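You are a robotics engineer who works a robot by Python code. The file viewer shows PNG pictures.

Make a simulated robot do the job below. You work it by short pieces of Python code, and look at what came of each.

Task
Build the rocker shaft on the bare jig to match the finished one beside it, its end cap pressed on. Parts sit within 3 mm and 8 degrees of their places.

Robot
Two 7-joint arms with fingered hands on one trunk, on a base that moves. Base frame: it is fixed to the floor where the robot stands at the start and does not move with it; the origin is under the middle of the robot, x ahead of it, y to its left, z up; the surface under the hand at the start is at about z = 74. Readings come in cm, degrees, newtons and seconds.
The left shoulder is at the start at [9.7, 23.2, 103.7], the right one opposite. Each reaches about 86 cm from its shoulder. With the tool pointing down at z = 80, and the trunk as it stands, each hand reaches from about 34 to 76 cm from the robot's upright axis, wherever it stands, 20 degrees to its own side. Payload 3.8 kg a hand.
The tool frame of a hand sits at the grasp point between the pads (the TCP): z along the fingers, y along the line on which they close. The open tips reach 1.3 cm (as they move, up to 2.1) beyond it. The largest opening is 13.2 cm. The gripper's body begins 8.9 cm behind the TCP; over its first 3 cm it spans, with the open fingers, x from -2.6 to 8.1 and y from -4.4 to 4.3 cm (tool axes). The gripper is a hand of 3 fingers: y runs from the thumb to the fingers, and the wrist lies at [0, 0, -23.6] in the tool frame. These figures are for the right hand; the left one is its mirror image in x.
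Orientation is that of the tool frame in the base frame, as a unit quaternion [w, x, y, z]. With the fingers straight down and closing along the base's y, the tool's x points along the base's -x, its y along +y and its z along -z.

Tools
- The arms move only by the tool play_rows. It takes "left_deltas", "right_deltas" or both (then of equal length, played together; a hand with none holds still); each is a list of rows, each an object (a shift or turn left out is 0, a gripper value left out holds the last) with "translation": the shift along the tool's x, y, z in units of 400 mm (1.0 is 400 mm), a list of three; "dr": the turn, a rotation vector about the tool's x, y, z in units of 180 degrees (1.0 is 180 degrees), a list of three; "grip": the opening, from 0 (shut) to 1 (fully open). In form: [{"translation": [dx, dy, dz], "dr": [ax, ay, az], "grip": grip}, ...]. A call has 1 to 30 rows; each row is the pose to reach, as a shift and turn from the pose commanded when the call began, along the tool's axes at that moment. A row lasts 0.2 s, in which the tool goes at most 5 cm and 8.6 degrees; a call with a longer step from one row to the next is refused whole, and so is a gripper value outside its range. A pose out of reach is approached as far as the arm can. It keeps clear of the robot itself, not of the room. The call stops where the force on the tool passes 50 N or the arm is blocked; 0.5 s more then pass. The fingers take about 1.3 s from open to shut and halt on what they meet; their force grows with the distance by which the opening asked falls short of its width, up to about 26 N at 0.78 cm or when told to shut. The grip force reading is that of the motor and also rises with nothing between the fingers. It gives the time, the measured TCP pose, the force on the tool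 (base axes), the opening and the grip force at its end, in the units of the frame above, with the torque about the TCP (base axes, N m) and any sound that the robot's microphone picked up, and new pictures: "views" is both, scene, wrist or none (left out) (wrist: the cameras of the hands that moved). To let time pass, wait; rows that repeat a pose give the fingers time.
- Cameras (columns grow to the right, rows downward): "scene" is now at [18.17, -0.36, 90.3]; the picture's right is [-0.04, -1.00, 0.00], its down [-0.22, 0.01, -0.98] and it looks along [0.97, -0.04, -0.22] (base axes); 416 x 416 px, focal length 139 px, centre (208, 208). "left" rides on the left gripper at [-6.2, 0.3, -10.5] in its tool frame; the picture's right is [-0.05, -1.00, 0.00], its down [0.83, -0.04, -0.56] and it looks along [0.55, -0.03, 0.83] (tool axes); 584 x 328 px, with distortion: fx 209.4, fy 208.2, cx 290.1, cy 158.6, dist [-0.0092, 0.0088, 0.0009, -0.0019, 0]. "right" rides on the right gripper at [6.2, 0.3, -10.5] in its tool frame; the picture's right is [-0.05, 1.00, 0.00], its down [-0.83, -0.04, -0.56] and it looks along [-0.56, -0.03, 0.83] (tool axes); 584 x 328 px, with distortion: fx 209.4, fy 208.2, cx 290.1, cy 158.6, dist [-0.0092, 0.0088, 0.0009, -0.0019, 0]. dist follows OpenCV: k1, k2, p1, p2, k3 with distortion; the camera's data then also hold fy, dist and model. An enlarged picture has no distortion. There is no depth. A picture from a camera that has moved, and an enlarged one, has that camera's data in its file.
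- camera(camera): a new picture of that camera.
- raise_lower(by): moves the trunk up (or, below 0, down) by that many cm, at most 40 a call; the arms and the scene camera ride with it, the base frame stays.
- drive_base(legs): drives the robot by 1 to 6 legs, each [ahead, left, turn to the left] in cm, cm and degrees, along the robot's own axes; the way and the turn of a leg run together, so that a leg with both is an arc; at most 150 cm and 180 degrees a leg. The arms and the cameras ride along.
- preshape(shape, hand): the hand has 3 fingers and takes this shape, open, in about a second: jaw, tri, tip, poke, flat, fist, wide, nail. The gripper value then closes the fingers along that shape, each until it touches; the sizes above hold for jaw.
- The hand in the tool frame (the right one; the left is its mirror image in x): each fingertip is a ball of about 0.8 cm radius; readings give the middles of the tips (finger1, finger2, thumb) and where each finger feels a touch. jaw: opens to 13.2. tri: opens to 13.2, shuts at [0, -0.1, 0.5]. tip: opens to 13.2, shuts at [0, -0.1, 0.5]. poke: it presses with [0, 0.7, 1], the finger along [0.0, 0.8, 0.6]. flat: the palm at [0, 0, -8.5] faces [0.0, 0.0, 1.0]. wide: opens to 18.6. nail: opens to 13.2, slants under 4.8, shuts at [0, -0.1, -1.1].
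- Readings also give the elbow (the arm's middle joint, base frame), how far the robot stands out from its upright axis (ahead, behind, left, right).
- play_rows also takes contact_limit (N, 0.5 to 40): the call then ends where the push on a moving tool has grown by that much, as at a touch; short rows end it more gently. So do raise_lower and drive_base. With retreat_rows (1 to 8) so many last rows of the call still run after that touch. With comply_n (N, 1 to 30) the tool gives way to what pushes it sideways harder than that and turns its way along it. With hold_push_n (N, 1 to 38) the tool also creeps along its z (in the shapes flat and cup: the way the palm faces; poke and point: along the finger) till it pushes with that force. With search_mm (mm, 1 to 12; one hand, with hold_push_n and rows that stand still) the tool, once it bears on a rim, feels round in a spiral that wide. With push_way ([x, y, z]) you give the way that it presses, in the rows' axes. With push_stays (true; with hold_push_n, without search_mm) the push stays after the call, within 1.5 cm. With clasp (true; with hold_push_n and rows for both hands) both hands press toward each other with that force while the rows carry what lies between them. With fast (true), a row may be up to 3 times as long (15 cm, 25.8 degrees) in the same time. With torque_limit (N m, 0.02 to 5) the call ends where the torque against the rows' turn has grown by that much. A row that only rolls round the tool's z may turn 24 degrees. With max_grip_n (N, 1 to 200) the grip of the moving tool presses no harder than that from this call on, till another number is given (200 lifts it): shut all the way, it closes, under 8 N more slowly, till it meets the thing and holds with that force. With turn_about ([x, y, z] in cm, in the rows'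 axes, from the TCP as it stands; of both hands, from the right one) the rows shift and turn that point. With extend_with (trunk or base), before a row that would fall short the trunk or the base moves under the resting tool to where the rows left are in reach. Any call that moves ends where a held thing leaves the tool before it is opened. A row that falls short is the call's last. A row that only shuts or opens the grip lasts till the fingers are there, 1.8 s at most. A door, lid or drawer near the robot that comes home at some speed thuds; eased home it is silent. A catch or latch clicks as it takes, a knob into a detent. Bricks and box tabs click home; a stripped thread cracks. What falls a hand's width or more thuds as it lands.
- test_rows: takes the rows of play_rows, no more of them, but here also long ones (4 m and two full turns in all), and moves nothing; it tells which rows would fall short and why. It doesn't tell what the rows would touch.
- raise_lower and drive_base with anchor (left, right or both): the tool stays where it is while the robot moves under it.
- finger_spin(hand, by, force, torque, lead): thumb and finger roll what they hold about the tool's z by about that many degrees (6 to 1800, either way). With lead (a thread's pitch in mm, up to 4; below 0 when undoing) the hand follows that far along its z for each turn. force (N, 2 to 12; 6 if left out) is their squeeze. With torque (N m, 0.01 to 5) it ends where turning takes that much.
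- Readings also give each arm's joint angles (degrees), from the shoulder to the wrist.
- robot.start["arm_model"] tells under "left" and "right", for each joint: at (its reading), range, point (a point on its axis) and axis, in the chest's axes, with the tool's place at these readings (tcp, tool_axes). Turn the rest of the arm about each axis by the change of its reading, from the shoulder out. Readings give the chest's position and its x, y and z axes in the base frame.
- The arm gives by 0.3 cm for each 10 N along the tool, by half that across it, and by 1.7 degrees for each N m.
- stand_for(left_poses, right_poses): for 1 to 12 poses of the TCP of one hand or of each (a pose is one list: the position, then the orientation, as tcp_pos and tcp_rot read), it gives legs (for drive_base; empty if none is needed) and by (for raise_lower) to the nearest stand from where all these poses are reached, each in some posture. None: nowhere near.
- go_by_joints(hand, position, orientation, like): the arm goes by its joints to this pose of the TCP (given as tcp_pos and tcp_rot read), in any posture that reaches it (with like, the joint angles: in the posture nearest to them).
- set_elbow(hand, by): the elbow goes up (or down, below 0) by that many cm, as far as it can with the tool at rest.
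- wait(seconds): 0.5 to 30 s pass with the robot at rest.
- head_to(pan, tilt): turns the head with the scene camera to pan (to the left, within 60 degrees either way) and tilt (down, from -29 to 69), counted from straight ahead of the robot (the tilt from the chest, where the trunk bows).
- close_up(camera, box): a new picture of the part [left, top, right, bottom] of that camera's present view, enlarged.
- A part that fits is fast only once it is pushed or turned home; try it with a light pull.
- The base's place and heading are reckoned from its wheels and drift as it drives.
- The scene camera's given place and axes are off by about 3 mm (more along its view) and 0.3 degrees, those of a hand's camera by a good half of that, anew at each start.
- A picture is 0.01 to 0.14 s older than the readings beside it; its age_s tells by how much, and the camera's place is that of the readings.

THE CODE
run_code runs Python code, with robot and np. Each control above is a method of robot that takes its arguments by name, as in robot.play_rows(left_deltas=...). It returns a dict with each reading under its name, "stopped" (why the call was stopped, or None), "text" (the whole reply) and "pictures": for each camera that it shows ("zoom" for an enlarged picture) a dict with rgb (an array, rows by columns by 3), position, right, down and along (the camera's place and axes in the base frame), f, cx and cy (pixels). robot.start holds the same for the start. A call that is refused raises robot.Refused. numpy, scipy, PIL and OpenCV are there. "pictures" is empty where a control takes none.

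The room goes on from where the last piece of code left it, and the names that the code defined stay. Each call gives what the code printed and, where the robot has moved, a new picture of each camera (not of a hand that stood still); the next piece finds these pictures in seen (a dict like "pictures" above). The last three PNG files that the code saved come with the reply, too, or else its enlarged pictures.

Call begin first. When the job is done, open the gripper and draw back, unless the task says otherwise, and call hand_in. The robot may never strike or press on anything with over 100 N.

Request:
begin()

```text
The code runs in /workdir/runs/start0.
time: 0.0
left_tcp_pos: [50.6, 6.52, 102.58]
left_tcp_rot: [0.0, 0.0, 1.0, -0.001]
left_wrist_force: [0.4, -0.2, -0.2]
left_torque: [-0.02, 0.01, 0.01]
left_grip_width: 13.2
left_grasp_force: 0.0
left_shape: jaw
left_fingertips: [[-1.27, 7.45, 0.51], [1.19, 7.4, 0.42], [0.01, -7.5, 0.32]]
left_joint angles: [137.4, 50.9, -67.9, 85.7, -69.7, 108.2, -19.6]
left_elbow: [38.49, 31.98, 115.8]
right_tcp_pos: [29.32, -22.86, 111.97]
right_tcp_rot: [0.0, 0.0, 1.0, 0.0]
right_wrist_force: [0.3, -0.1, 0.2]
right_torque: [-0.02, 0.01, -0.05]
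right_grip_width: 13.2
right_grasp_force: 0.0
right_shape: jaw
right_fingertips: [[1.22, 7.34, 0.51], [-1.2, 7.36, 0.49], [0.03, -7.44, 0.4]]
right_joint angles: [45.0, 143.4, 29.5, 110.2, -25.7, 101.3, 138.5]
right_elbow: [9.39, -43.73, 127.29]
trunk travel left (down, up): [-32.5, 15.7]
robot x, y, heading: [-0.06, -0.02, -0.0]
stands out: [59.2, 28.3, 38.7, 51.2]
chest position: [5.04, -0.05, 102.47]
chest axes: [[0.8578, 0.0, -0.514], [0.0, 1.0, 0.0], [0.514, 0.0, 0.8578]]
head pan, tilt: [-2.2, 12.8]
at 0 s; pictures: scene, right, left
```

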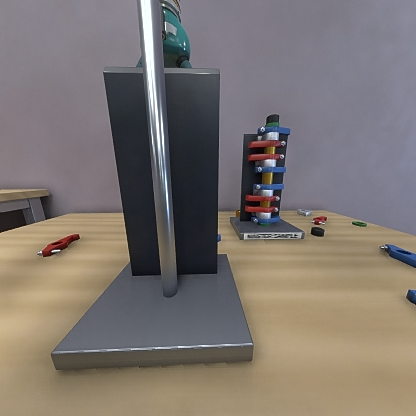

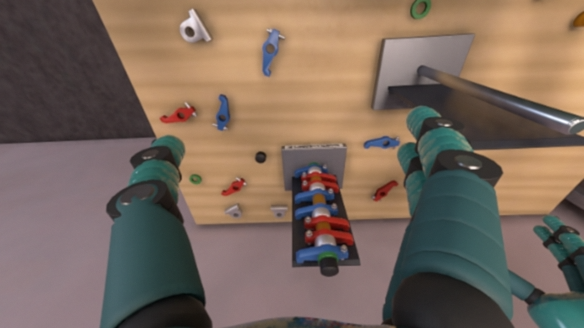

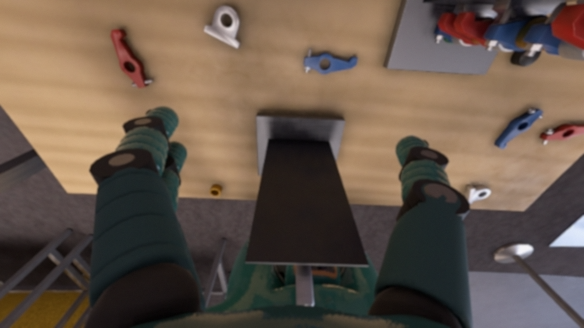

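```python
import pickle, os
from PIL import Image
print(robot.start.keys())
for k,v in robot.start['pictures'].items():
    print(k,{a:(b if a!='rgb' else b.shape) for a,b in v.items()})
print(robot.start['arm_model'])
r=robot.close_up(camera='scene',box=[210,105,330,245])
print(r['text'])
print({a:(b if a!='rgb' else b.shape) for a,b in r['pictures']['zoom'].items()})
r2=robot.close_up(camera='right',box=[250,130,390,290])
```

```text
dict_keys(['stopped', 'text', 'time', 'left_tcp_pos', 'left_tcp_rot', 'left_wrist_force', 'left_torque', 'left_grip_width', 'left_grasp_force', 'left_shape', 'left_fingertips', 'left_joint angles', 'left_elbow', 'right_tcp_pos', 'right_tcp_rot', 'right_wrist_force', 'right_torque', 'right_grip_width', 'right_grasp_force', 'right_shape', 'right_fingertips', 'right_joint angles', 'right_elbow', 'trunk travel left (down, up)', 'robot x, y, heading', 'stands out', 'chest position', 'chest axes', 'head pan, tilt', 'pictures', 'arm_model'])
scene {'position': array([18.17, -0.36, 90.3 ]), 'right': array([-0.039 , -0.9992,  0.    ]), 'down': array([-0.2214,  0.0086, -0.9751]), 'along': array([ 0.9744, -0.0381, -0.2216]), 'f': 139.4, 'cx': 208.0, 'cy': 208.0, 'age_s': 0.045, 'rgb': (416, 416, 3)}
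right {'position': array([ 23.19, -22.51, 122.59]), 'right': array([0.0531, 0.9986, 0.0018]), 'down': array([ 0.8301, -0.0452,  0.5559]), 'along': array([ 0.5551, -0.028 , -0.8313]), 'f': 209.4, 'cx': 290.1, 'cy': 158.6, 'fy': 208.2, 'dist': array([-0.0092,  0.0088,  0.0009, -0.0019,  0.    ]), 'model': 'radial', 'age_s': 0.028, 'rgb': (328, 584, 3)}
left {'position': array([ 56.71,   6.74, 113.04]), 'right': array([ 0.0527, -0.9986,  0.0011]), 'down': array([-0.8318, -0.0433,  0.5534]), 'along': array([-0.5527, -0.0301, -0.8329]), 'f': 209.4, 'cx': 290.1, 'cy': 158.6, 'fy': 208.2, 'dist': array([-0.0092,  0.0088,  0.0009, -0.0019,  0.    ]), 'model': 'radial', 'age_s': 0.042, 'rgb': (328, 584, 3)}
{'left': {'at': [137.43, 50.93, -67.94, 85.71, -69.68, 108.18, -19.64], 'range': [[-66.0, 170.0], [-23.0, 147.0], [-147.0, 147.0], [2.0, 144.0], [-164.0, 164.0], [-115.0, 115.0], [-172.0, 172.0]], 'point': [[2.0, 17.39, 0.0], [3.38, 23.24, 3.38], [8.82, 26.63, 10.63], [21.73, 31.79, 28.65], [24.45, 24.5, 34.89], [26.75, 6.4, 43.64], [29.58, 6.4, 38.93]], 'axis': [[0.0, -0.9553, -0.2955], [-0.7364, -0.1999, 0.6463], [-0.5625, -0.3497, -0.7492], [0.8237, -0.1585, -0.5445], [-0.1135, 0.8946, -0.4322], [0.807, 0.3368, 0.4851], [-0.5151, 0.0, 0.8571]], 'slides': [False, False, False, False, False, False, False], 'tcp': [38.93, 6.4, 23.38], 'tool_axes': [[-0.8571, -0.0008, -0.5151], [-0.0007, 1.0, -0.0004], [0.5151, 0.0, -0.8571]]}, 'right': {'at': [45.02, 143.36, 29.55, 110.21, -25.73, 101.31, 138.45], 'range': [[-66.0, 170.0], [-23.0, 147.0], [-147.0, 147.0], [2.0, 144.0], [-164.0, 164.0], [-115.0, 115.0], [-172.0, 172.0]], 'point': [[2.0, -17.39, 0.0], [3.44, -24.11, 0.57], [-0.6, -30.38, 6.73], [-9.03, -43.4, 23.39], [-5.5, -37.66, 30.74], [3.75, -22.81, 40.92], [6.58, -22.81, 36.2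]], 'axis': [[0.0, -0.9553, 0.2955], [-0.7068, -0.209, -0.6758], [-0.4175, -0.6479, 0.6371], [-0.8454, 0.5341, -0.0108], [0.457, 0.7335, 0.5031], [-0.6414, 0.6637, -0.385], [0.5147, 0.0001, -0.8574]], 'slides': [False, False, False, False, False, False, False], 'tcp': [15.91, -22.81, 20.66], 'tool_axes': [[-0.8574, 0.0005, -0.5147], [0.0004, 1.0, 0.0004], [0.5147, 0.0001, -0.8574]]}}
2.97 times; it has an f, cx and cy of its own
{'position': array([18.17, -0.36, 90.3 ]), 'right': array([-0.039 , -0.9992,  0.    ]), 'down': array([-0.2214,  0.0086, -0.9751]), 'along': array([ 0.9744, -0.0381, -0.2216]), 'f': 414.2, 'cx': 23.8, 'cy': 306.1, 'age_s': 0.045, 'rgb': (416, 416, 3)}
at 0 s; pictures: 002_zoom.png, 003_zoom.png
```

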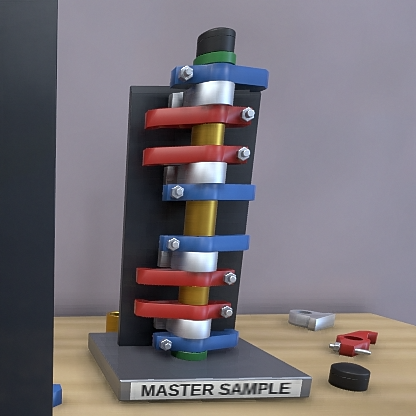

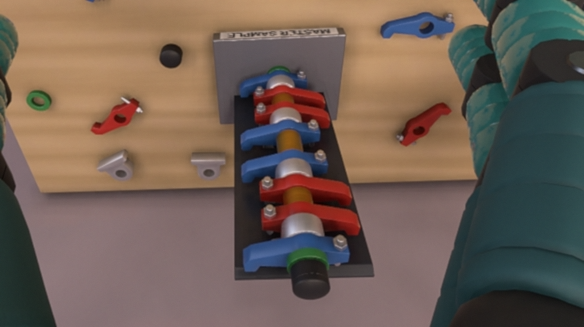

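```python
import cv2
from scipy.spatial.transform import Rotation as Rot
np.set_printoptions(precision=2,suppress=True,linewidth=160)
def ray(p,u,v):
    if 'dist' in p and p.get('dist') is not None:
        K=np.array([[p['f'],0,p['cx']],[0,p.get('fy',p['f']),p['cy']],[0,0,1]])
        xy=cv2.undistortPoints(np.array([[[u,v]]],float),K,np.array(p['dist'])).ravel()
    else:
        xy=np.array([(u-p['cx'])/p['f'],(v-p['cy'])/p.get('fy',p['f'])])
    d=xy[0]*np.array(p['right'])+xy[1]*np.array(p['down'])+np.array(p['along'])
    return np.array(p['position'],float),d/np.linalg.norm(d)
def onz(p,u,v,z):
    o,d=ray(p,u,v); return o+d*(z-o[2])/d[2]
def proj(p,P):
    P=np.atleast_2d(np.array(P,float))-p['position']
    Q=np.stack([P@p['right'],P@p['down'],P@p['along']],1)
    x=Q[:,0]/Q[:,2];y=Q[:,1]/Q[:,2]
    if 'dist' in p and p.get('dist') is not None:
        k1,k2,p1,p2,k3=p['dist'];r2=x*x+y*y
        c=1+k1*r2+k2*r2*r2+k3*r2**3
        x,y=x*c+2*p1*x*y+p2*(r2+2*x*x),y*c+p1*(r2+2*y*y)+2*p2*x*y
    return np.stack([x*p['f']+p['cx'],y*p.get('fy',p['f'])+p['cy']],1)
def tri(obs):
    A=np.zeros((3,3));b=np.zeros(3)
    rs=[ray(*o) for o in obs]
    for o,d in rs:
        M=np.eye(3)-np.outer(d,d);A+=M;b+=M@o
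    X=np.linalg.solve(A,b)
    return X,[float(np.linalg.norm(np.cross(X-o,d))) for o,d in rs]
def save(img,name,s=1):
    im=Image.fromarray(np.asarray(img).astype(np.uint8))
    if s!=1: im=im.resize((int(im.width*s),int(im.height*s)),Image.BICUBIC)
    im.save(name)
S0=robot.start['pictures']
za=robot.close_up(camera='scene',box=[235,108,305,178])['pictures']['zoom']
zb=robot.close_up(camera='scene',box=[235,168,305,238])['pictures']['zoom']
save(np.hstack([za['rgb'],zb['rgb']]),'a.png',1.8)
zc=robot.close_up(camera='left',box=[420,0,584,100])['pictures']['zoom']
save(zc['rgb'],'b.png',1.8)
zd=robot.close_up(camera='left',box=[200,100,400,320])['pictures']['zoom']
save(zd['rgb'],'c.png',1.8)
```

```text
at 0 s; pictures: a.png, b.png, c.png
```

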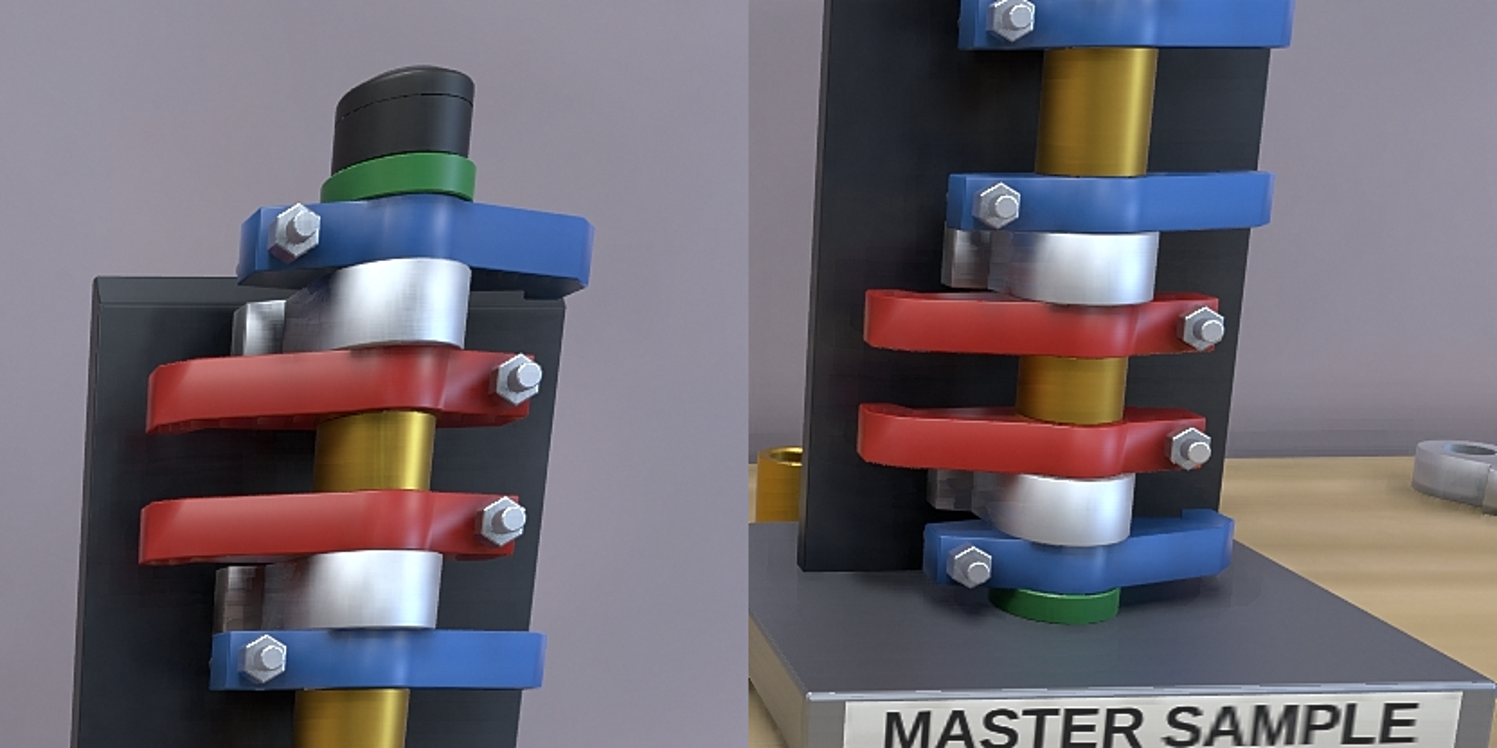

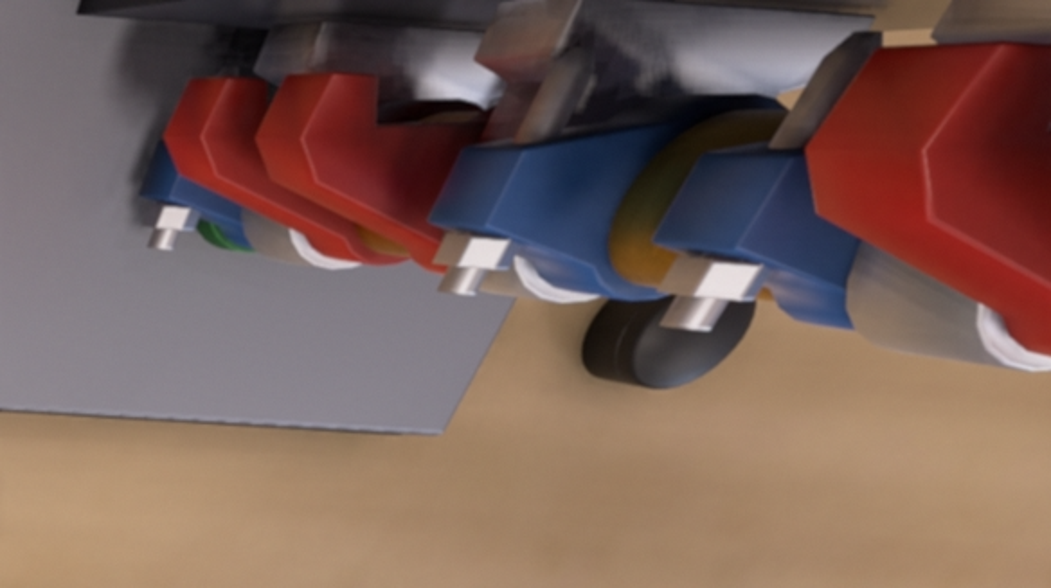

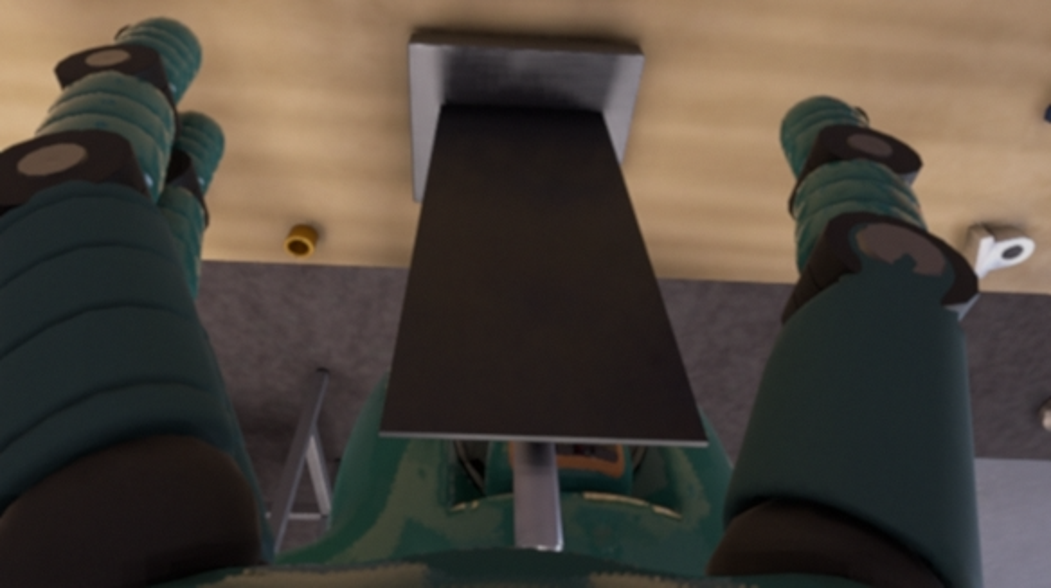

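```python
sc,ri,le=S0['scene'],S0['right'],S0['left']
print('shaft bottom',tri([(sc,170,292),(ri,423,71)]))
print('base front-left top',tri([(sc,52,351),(ri,474,35)]))
print('base front-right top',tri([(sc,254,345),(ri,383,39)]))
print('plate top L',tri([(sc,104,68),(le,246,263)]))
print('plate top R',tri([(sc,220,69),(le,367,266)]))
print('sample cap',tri([(sc,273,117),(ri,329,269)]))
print('sample base FL',tri([(sc,240,232),(ri,346,147)]))
print('sample base FR',tri([(sc,304,232),(ri,282,149)]))
print('cap',tri([(sc,317,229),(ri,261,157)]))
for n,(u,v) in dict(ped1=(190,30),blue1=(270,49),red1=(180,113),blue2=(222,115),cap=(261,157),green1=(196,179),red2=(235,186),ped2=(234,211),ped3=(279,211),green2=(421,7),blue3=(383,143),red3=(385,189),br=(578,20)).items():
    print(n,onz(ri,u,v,75))
for n,(u,v) in dict(red4=(130,66),ped4=(226,20),blue3=(326,64),brass=(216,190),blue2=(520,127),red1=(565,132),ped1=(480,193)).items():
    print(n,onz(le,u,v,75))
save(ri['rgb'],'a.png',2.5);save(le['rgb'],'b.png',2.5);save(sc['rgb'],'c.png',2.5)
```

```text
shaft bottom (array([33.29,  4.25, 76.34]), [0.505135601181727, 0.5051356011817377])
base front-left top (array([27.5 , 12.66, 75.94]), [0.17612396742343667, 0.1761239674234485])
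base front-right top (array([27.14, -4.64, 76.16]), [0.05953974617230331, 0.05953974617231324])
plate top L (array([ 36.38,  10.01, 101.54]), [0.014954539781745364, 0.014954539781745062])
plate top R (array([ 35.87,  -2.33, 101.33]), [0.09989479003643581, 0.09989479003643459])
sample cap (array([ 56.55, -18.09, 104.79]), [0.04559022621556142, 0.04559022621553405])
sample base FL (array([51.04, -9.7 , 76.56]), [0.10430671346896567, 0.10430671346896335])
sample base FR (array([ 50.73, -26.1 ,  76.47]), [0.1805326462418495, 0.1805326462418436])
cap (array([ 53.22, -31.78,  76.15]), [0.053598840515310275, 0.053598840515301414])
ped1 [ 23.83 -41.81  75.  ]
blue1 [ 27.92 -26.73  75.  ]
red1 [ 40.4  -49.58  75.  ]
blue2 [ 41.45 -39.73  75.  ]
cap [ 54.01 -31.98  75.  ]
green1 [ 60.66 -51.92  75.  ]
red2 [ 63.98 -41.1   75.  ]
ped2 [ 74.74 -43.59  75.  ]
ped3 [ 75.57 -28.85  75.  ]
green2 [22.44  1.88 75.  ]
blue3 [51.35  0.42 75.  ]
red3 [67.7   4.16 75.  ]
br [26.48 31.5  75.  ]
red4 [48.88 33.19 75.  ]
ped4 [56.29 16.36 75.  ]
blue3 [50.95  0.34 75.  ]
brass [21.38 22.78 75.  ]
blue2 [ 41.47 -39.94  75.  ]
red1 [ 40.84 -49.39  75.  ]
ped1 [ 23.73 -42.    75.  ]
at 0 s; pictures: a.png, b.png, c.png
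```

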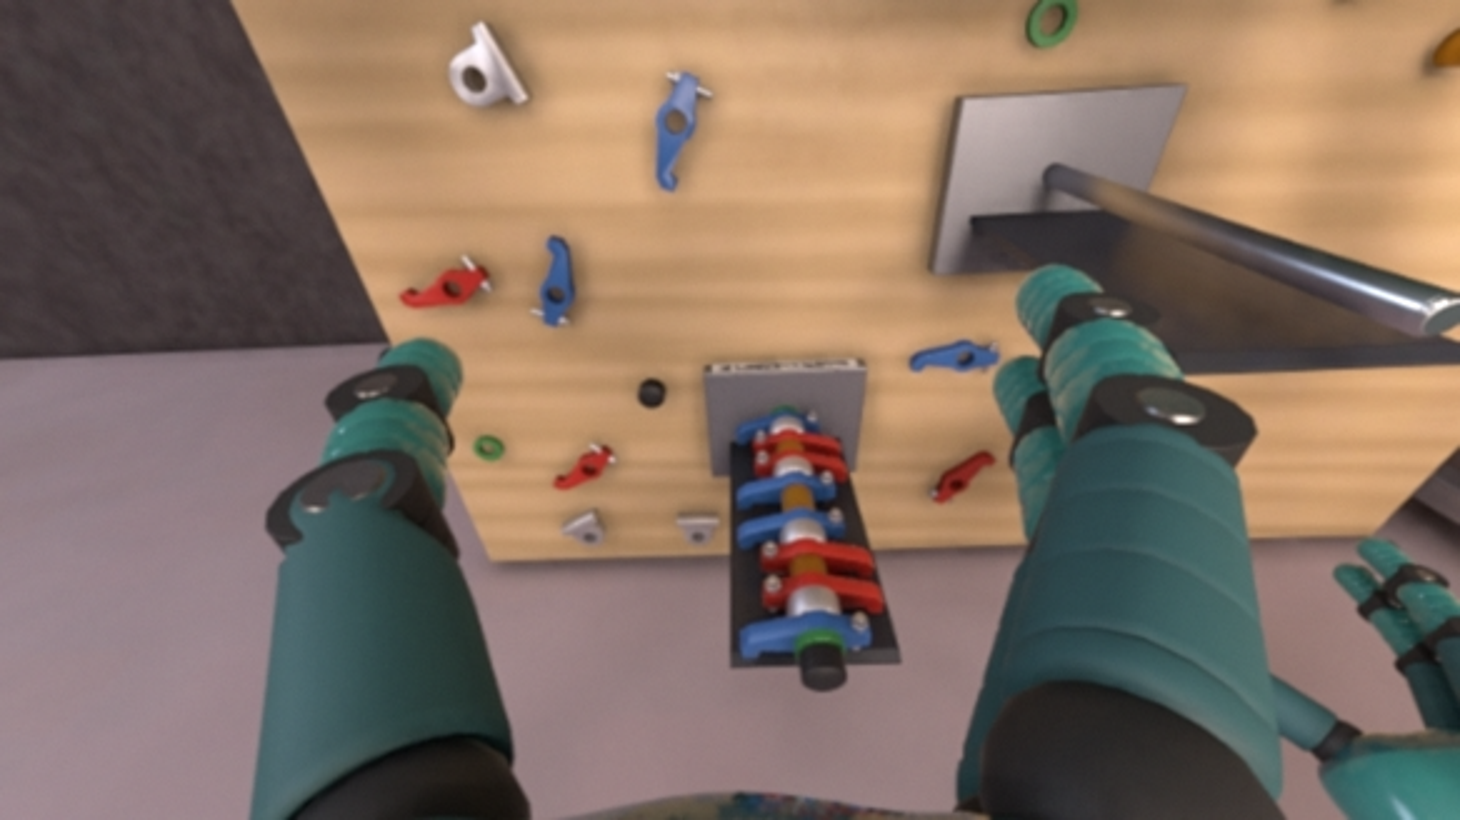

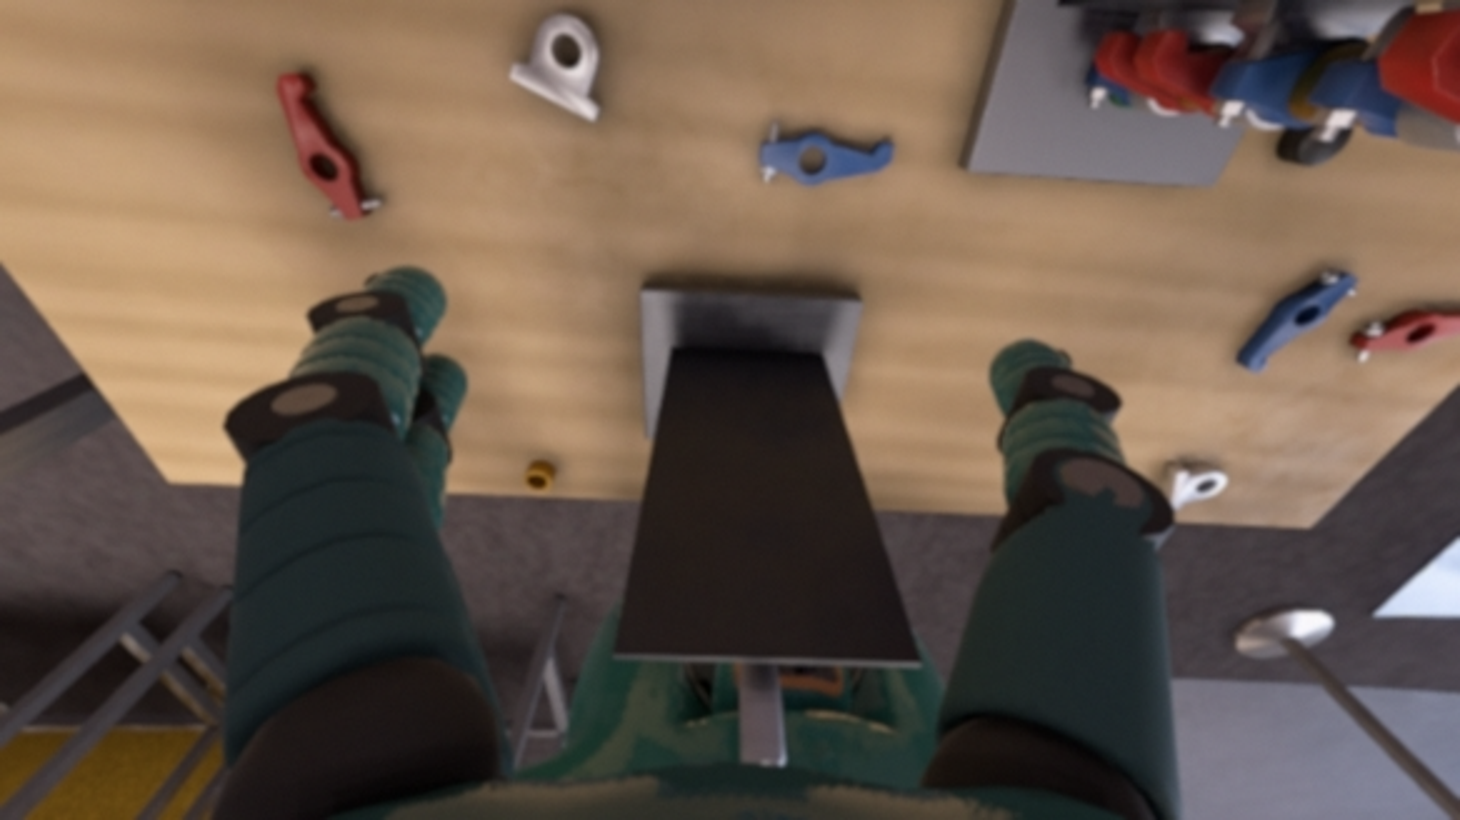

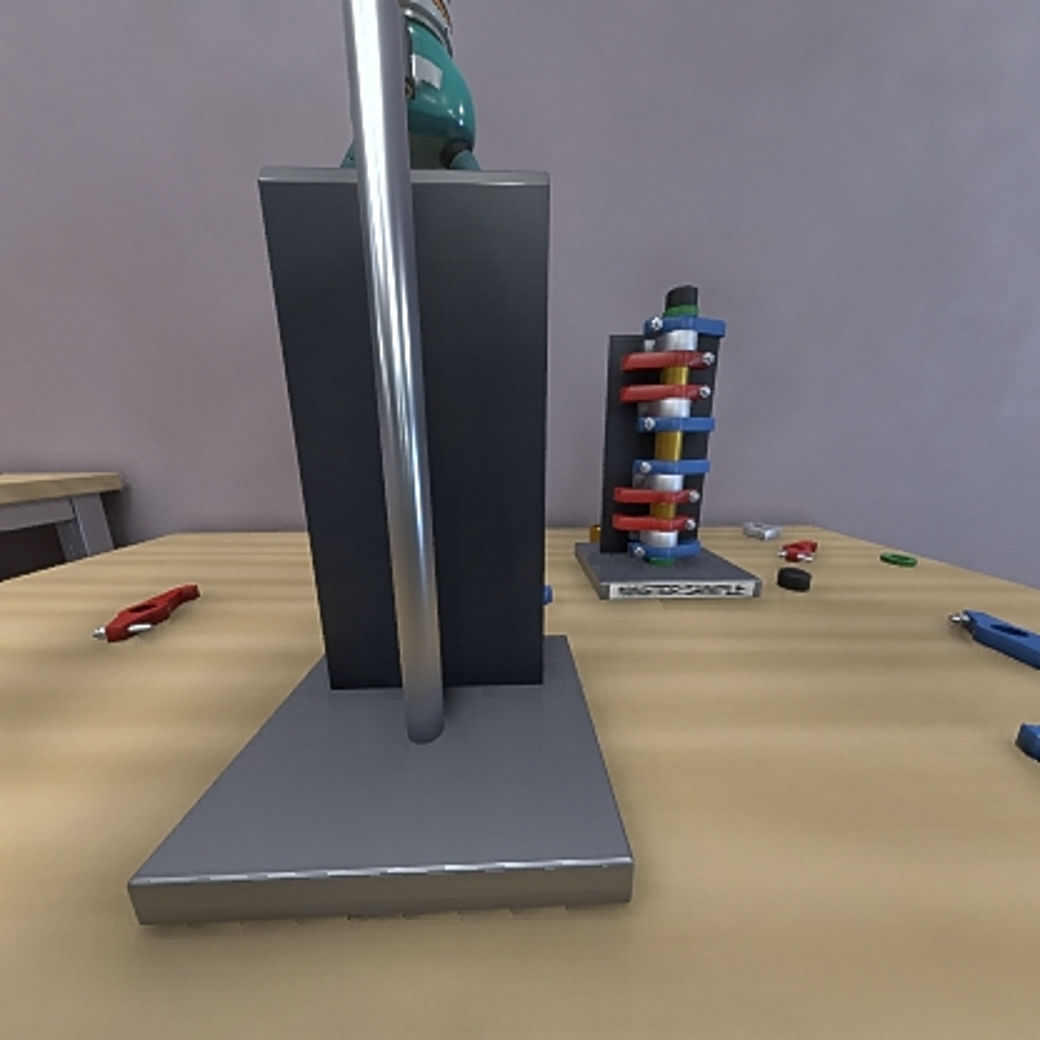

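```python
import datetime,time
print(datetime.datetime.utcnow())
ims=[]
for sh in ['tri','tip','nail','jaw']:
    r=robot.preshape(shape=sh,hand='right')
    print(sh,r['right_fingertips'],r['right_grip_width'])
    for g in [0.5,0.25,0.1]:
        r=robot.play_rows(right_deltas=[{'grip':g}],views='wrist' if g==0.25 else 'none')
        print('   ',g,r['right_fingertips'],r['right_grip_width'])
        if g==0.25: ims.append(r['pictures']['right']['rgb'])
print(r['text'])
save(np.vstack([np.hstack(ims[:2]),np.hstack(ims[2:])]),'a.png',1.3)
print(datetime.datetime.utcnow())
```

```text
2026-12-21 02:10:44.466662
tri [[1.22, 7.34, 0.51], [-1.2, 7.36, 0.49], [0.03, -7.44, 0.4]] 13.2
    0.5 [[1.22, 4.04, 0.49], [-1.25, 4.03, 0.54], [0.03, -4.19, 0.39]] 6.5
    0.25 [[1.18, 2.19, 0.41], [-1.18, 2.2, 0.38], [0.02, -2.17, 0.31]] 3.07
    0.1 [[1.15, 1.41, 0.54], [-1.23, 1.46, 0.54], [0.04, -1.44, 0.37]] 1.19
tip [[1.23, 7.14, 0.53], [-1.25, 7.11, 0.6], [0.02, -7.36, 0.55]] 13.1
    0.5 [[1.14, 4.08, 0.53], [-1.18, 4.05, 0.52], [0.01, -4.37, 0.45]] 6.64
    0.25 [[1.14, 2.41, 0.49], [-1.18, 2.43, 0.5], [0.05, -2.49, 0.43]] 3.31
    0.1 [[1.18, 1.32, 0.55], [-1.19, 1.29, 0.45], [0.1, -1.42, 0.41]] 1.13
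nail [[1.16, 7.16, 0.51], [-1.2, 7.06, 0.58], [-0.05, -7.32, 0.46]] 12.45
    0.5 [[1.25, 4.02, 0.07], [-1.07, 3.99, 0.04], [0.03, -4.12, 0.17]] 6.62
    0.25 [[1.2, 2.37, -1.05], [-1.17, 2.27, -1.11], [0.04, -2.93, -1.02]] 3.44
    0.1 [[1.18, 1.26, -1.18], [-1.1, 1.3, -1.24], [0.01, -1.5, -1.32]] 1.37
jaw [[1.19, 6.9, 0.61], [-1.2, 6.88, 0.6], [0.05, -7.2, 0.55]] 12.13
    0.5 [[1.26, 3.87, 0.47], [-1.17, 3.89, 0.47], [0.0, -3.97, 0.38]] 6.12
    0.25 [[1.15, 2.39, 0.43], [-1.24, 2.4, 0.54], [0.04, -2.47, 0.4]] 3.42
    0.1 [[1.18, 1.56, 0.52], [-1.19, 1.55, 0.47], [0.05, -1.65, 0.34]] 1.36
time: 21.8
left_tcp_pos: [50.6, 6.52, 102.58]
left_tcp_rot: [0.0, 0.0, 1.0, -0.001]
left_wrist_force: [-0.1, -0.3, 0.1]
left_mean force: [0.04, 0.02, -0.29]
left_torque: [0.03, 0.02, -0.01]
left_grip_width: 13.2
left_grasp_force: 0.1
left_shape: jaw
left_fingertips: [[-1.27, 7.45, 0.51], [1.19, 7.4, 0.42], [0.01, -7.5, 0.32]]
left_joint angles: [137.4, 50.9, -67.9, 85.7, -69.7, 108.2, -19.6]
left_elbow: [38.49, 31.98, 115.8]
right_tcp_pos: [29.32, -22.86, 111.97]
right_tcp_rot: [0.0, 0.0, 1.0, 0.0]
right_wrist_force: [-0.5, -0.4, -0.4]
right_mean force: [0.27, -0.09, 0.02]
right_torque: [0.0, 0.01, 0.01]
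right_grip_width: 1.36
right_grasp_force: 0.1
right_shape: jaw
right_fingertips: [[1.18, 1.56, 0.52], [-1.19, 1.55, 0.47], [0.05, -1.65, 0.34]]
right_joint angles: [45.0, 143.4, 29.5, 110.2, -25.7, 101.3, 138.5]
right_elbow: [9.39, -43.73, 127.29]
right joints allow a turn about the tool's z of: [30.0, -330.0]
trunk travel left (down, up): [-32.5, 15.7]
robot x, y, heading: [-0.06, -0.02, -0.0]
stands out: [59.2, 28.3, 38.7, 51.2]
chest position: [5.04, -0.05, 102.47]
chest axes: [[0.8578, 0.0, -0.5141], [0.0, 1.0, 0.0], [0.5141, 0.0, 0.8578]]
head pan, tilt: [-2.2, 12.8]
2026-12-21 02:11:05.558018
at 22 s; pictures: scene, right, a.png
```

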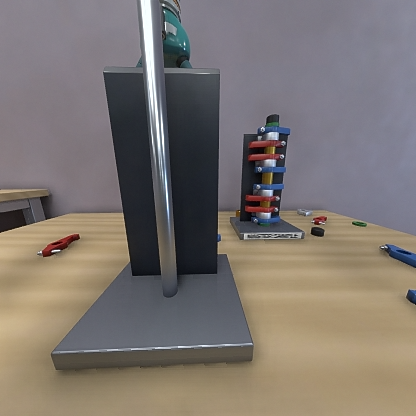

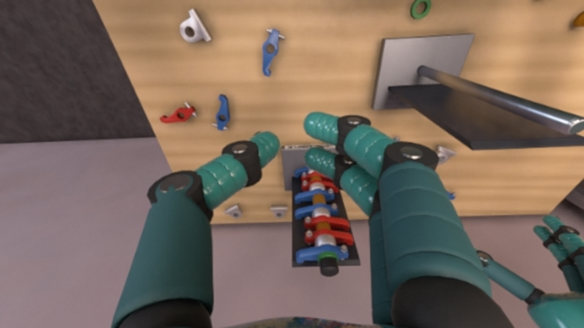

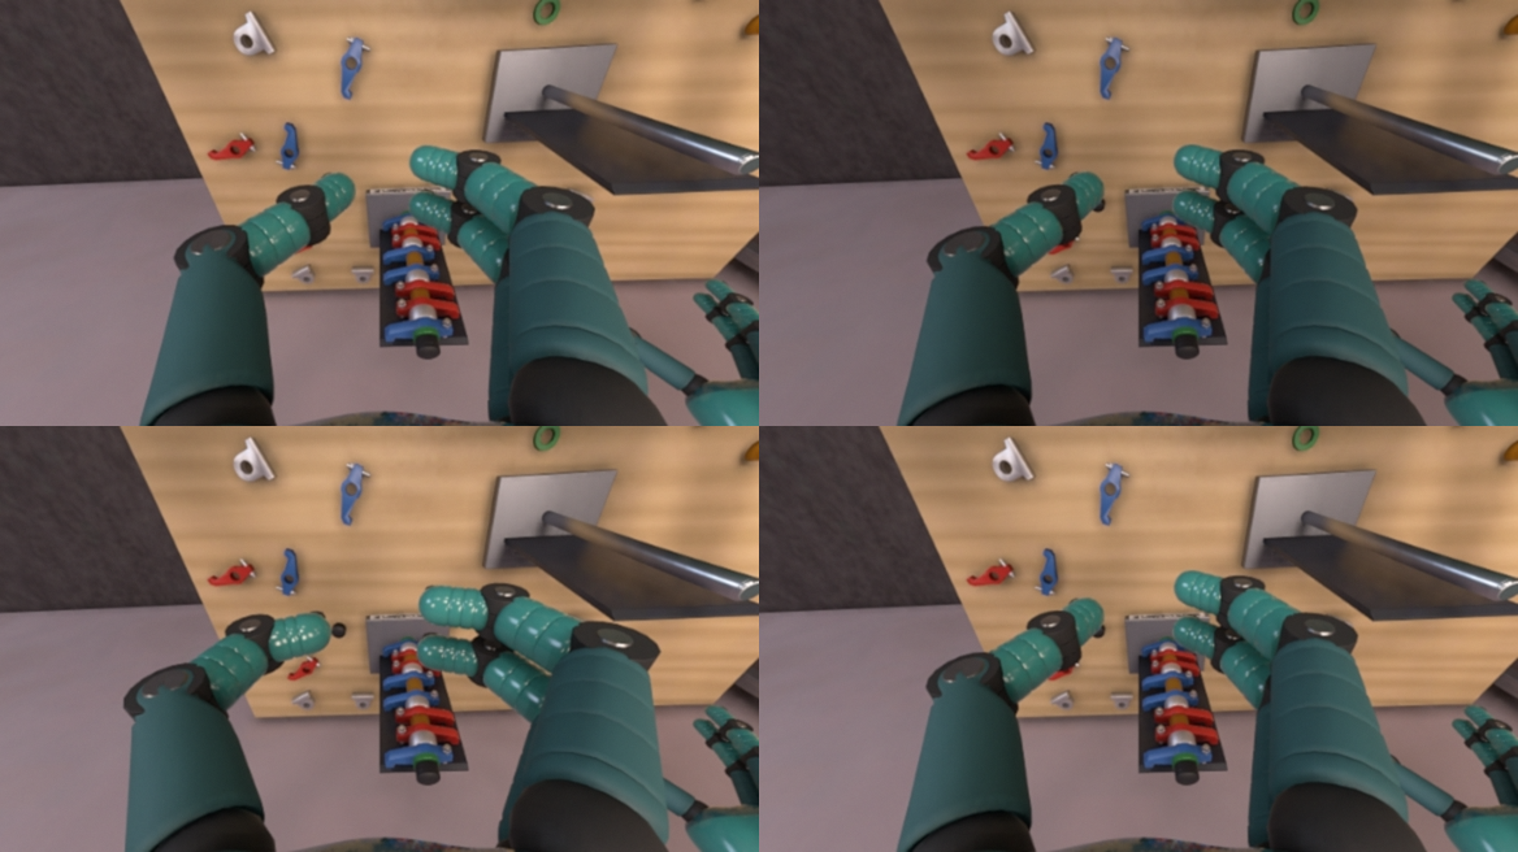

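```python
ST={'r':r}
def upd(r):
    ST['r']=r; return r
def q2R(q): return Rot.from_quat([q[1],q[2],q[3],q[0]]).as_matrix()
def R2q(R):
    q=Rot.from_matrix(R).as_quat(); return [float(q[3]),float(q[0]),float(q[1]),float(q[2])]
def pose(h,r=None):
    r=r or ST['r']; return np.array(r[h+'_tcp_pos'],float),q2R(r[h+'_tcp_rot'])
def Rz(a): return Rot.from_euler('z',a,degrees=True).as_matrix()
def Ry(a): return Rot.from_euler('y',a,degrees=True).as_matrix()
def Rx(a): return Rot.from_euler('x',a,degrees=True).as_matrix()
DOWN=np.diag([-1.,1,-1])
def brief(h,r=None):
    r=r or ST['r']
    p,R=pose(h,r)
    print(h,'t',r.get('time'),'pos',p,'x',R[:,0],'z',R[:,2],'F',r[h+'_wrist_force'],'w',r[h+'_grip_width'],'gf',r[h+'_grasp_force'],'J',r[h+'_joint angles'],'stop',r['stopped'])
def mkrows(p0,R0,way,step=4.0,ang=7.5,grip=None):
    rows=[];pa,Ra=p0,R0
    for pb,Rb in way:
        pb=np.array(pb,float)
        rv=Rot.from_matrix(Ra.T@Rb).as_rotvec()
        n=max(1,int(np.ceil(max(np.linalg.norm(pb-pa)/step,np.degrees(np.linalg.norm(rv))/ang))))
        for i in range(1,n+1):
            p=pa+(pb-pa)*i/n;R=Ra@Rot.from_rotvec(rv*i/n).as_matrix()
            row={'translation':[float(v) for v in R0.T@(p-p0)/40],'dr':[float(v) for v in Rot.from_matrix(R0.T@R).as_rotvec()/np.pi]}
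            if grip is not None: row['grip']=float(grip)
            rows.append(row)
        pa,Ra=pb,Rb
    return rows
ims=[]
for pan,tilt in [(15,-20),(0,50),(50,35),(-50,35)]:
    r=upd(robot.head_to(pan=pan,tilt=tilt)); ims.append(r['pictures']['scene'])
H0=ims
save(np.vstack([np.hstack([i['rgb'] for i in ims[:2]]),np.hstack([i['rgb'] for i in ims[2:]])]),'a.png',1.6)
for i in ims: print(i['position'],i['along'])
r=upd(robot.head_to(pan=10,tilt=-20))
```

```text
[17.54  2.34 92.36] [ 0.97  0.26 -0.  ]
[16.54 -0.   84.56] [ 0.64 -0.   -0.77]
[15.58  5.68 86.75] [ 0.63  0.53 -0.57]
[15.58 -5.68 86.75] [ 0.63 -0.53 -0.57]
at 30 s; pictures: scene, a.png
```

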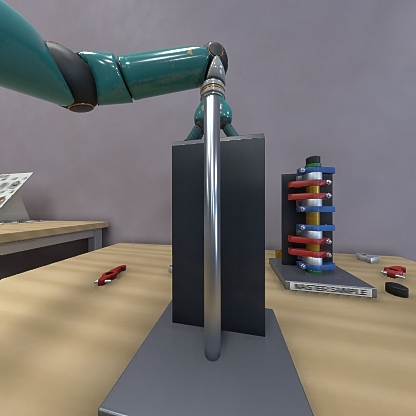

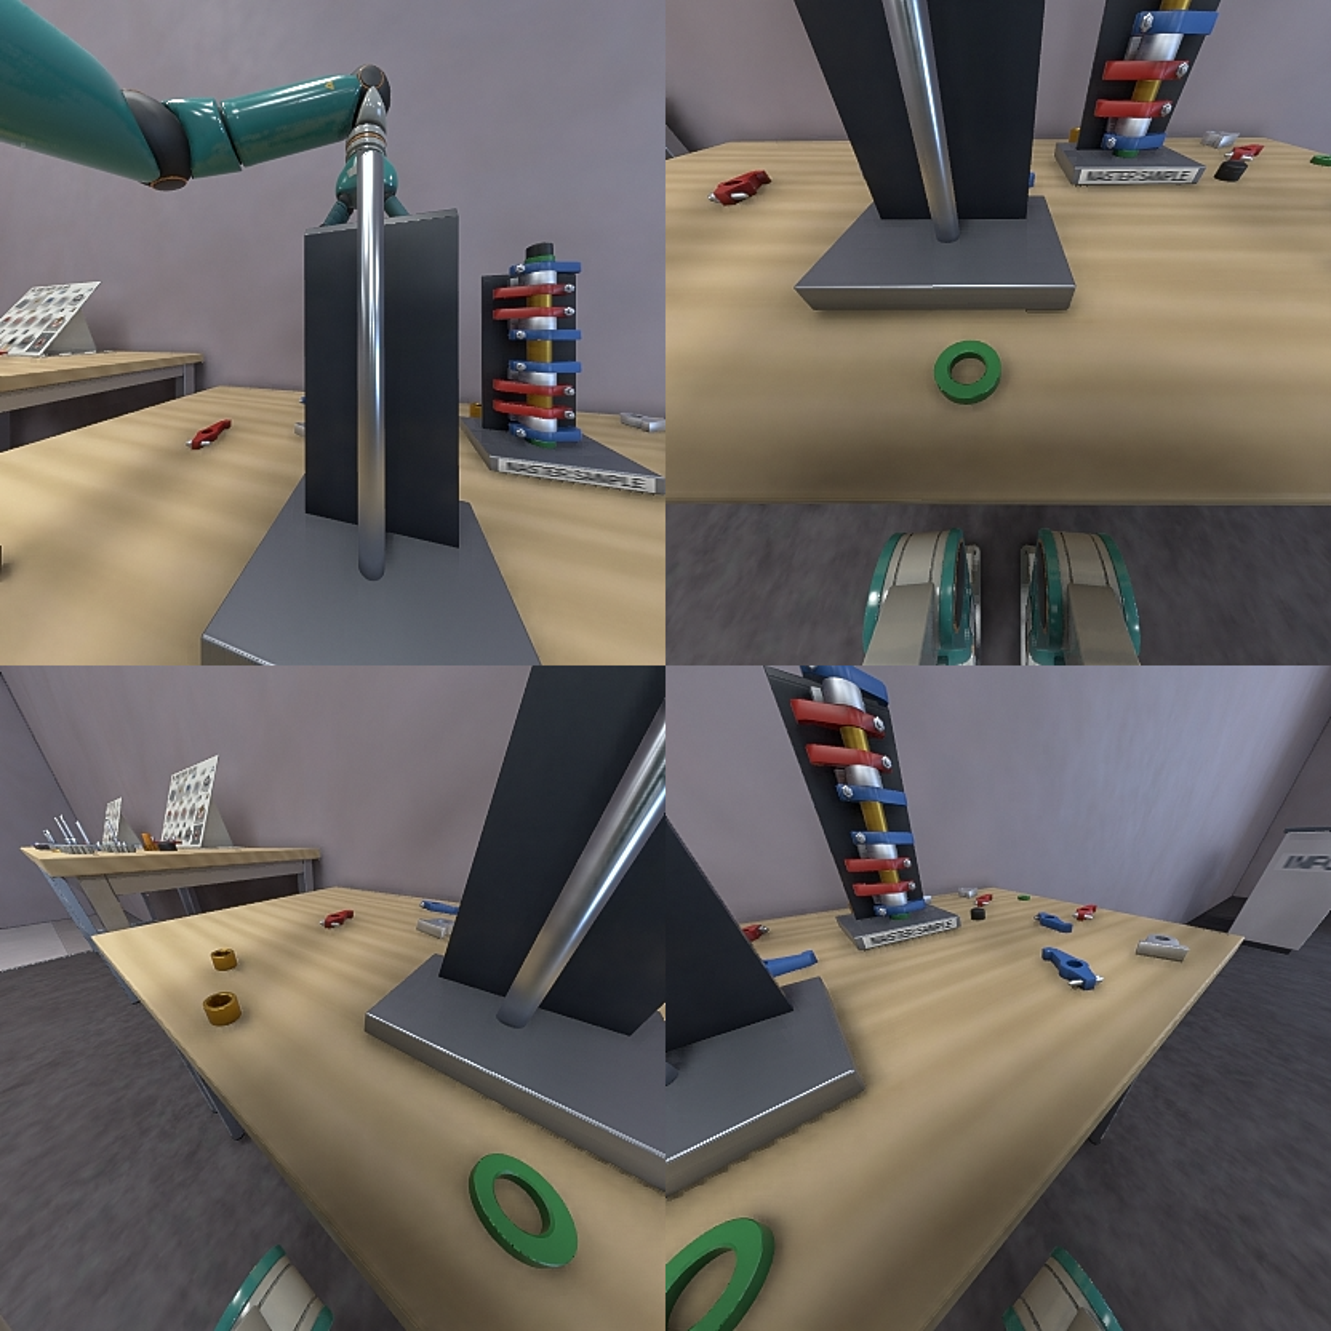

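```python
def zoom(cam,box): return robot.close_up(camera=cam,box=[float(b) for b in box])['pictures']['zoom']
def zoomat(cam,p,P,half):
    u,v=proj(p,P)[0]; H,W=p['rgb'].shape[:2]
    hw=half*W/H
    u=min(max(u,hw),W-hw);v=min(max(v,half),H-half)
    return zoom(cam,[u-hw,v-half,u+hw,v+half])
z1=zoom('scene',[170,85,270,185]); z2=zoom('scene',[165,300,275,410])
save(np.hstack([z1['rgb'],z2['rgb']]),'a.png',1.8)
z3=zoom('right',[474,90,584,152]); save(z3['rgb'],'b.png',2)
z4=zoom('right',[140,85,250,147]); save(z4['rgb'],'c.png',2)
for z in (z1,z2,z3,z4): print({a:(b if a!='rgb' else b.shape) for a,b in z.items()})
```

```text
{'position': array([17.71,  1.57, 92.35]), 'right': array([ 0.17, -0.98,  0.  ]), 'down': array([-0., -0., -1.]), 'along': array([ 0.98,  0.17, -0.  ]), 'f': 579.9, 'cx': 158.1, 'cy': 511.7, 'age_s': 0.024, 'rgb': (416, 416, 3)}
{'position': array([17.71,  1.57, 92.35]), 'right': array([ 0.17, -0.98,  0.  ]), 'down': array([-0., -0., -1.]), 'along': array([ 0.98,  0.17, -0.  ]), 'f': 527.2, 'cx': 162.6, 'cy': -347.9, 'age_s': 0.024, 'rgb': (416, 416, 3)}
{'position': array([ 23.19, -22.52, 122.59]), 'right': array([0.05, 1.  , 0.  ]), 'down': array([ 0.83, -0.05,  0.56]), 'along': array([ 0.56, -0.03, -0.83]), 'f': 1094.0, 'cx': -953.8, 'cy': 362.9, 'age_s': 0.04, 'rgb': (327, 584, 3)}
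{'position': array([ 23.19, -22.52, 122.59]), 'right': array([0.05, 1.  , 0.  ]), 'down': array([ 0.83, -0.05,  0.56]), 'along': array([ 0.56, -0.03, -0.83]), 'f': 1096.9, 'cx': 789.5, 'cy': 388.2, 'age_s': 0.04, 'rgb': (327, 584, 3)}
at 30 s; pictures: a.png, b.png, c.png
```

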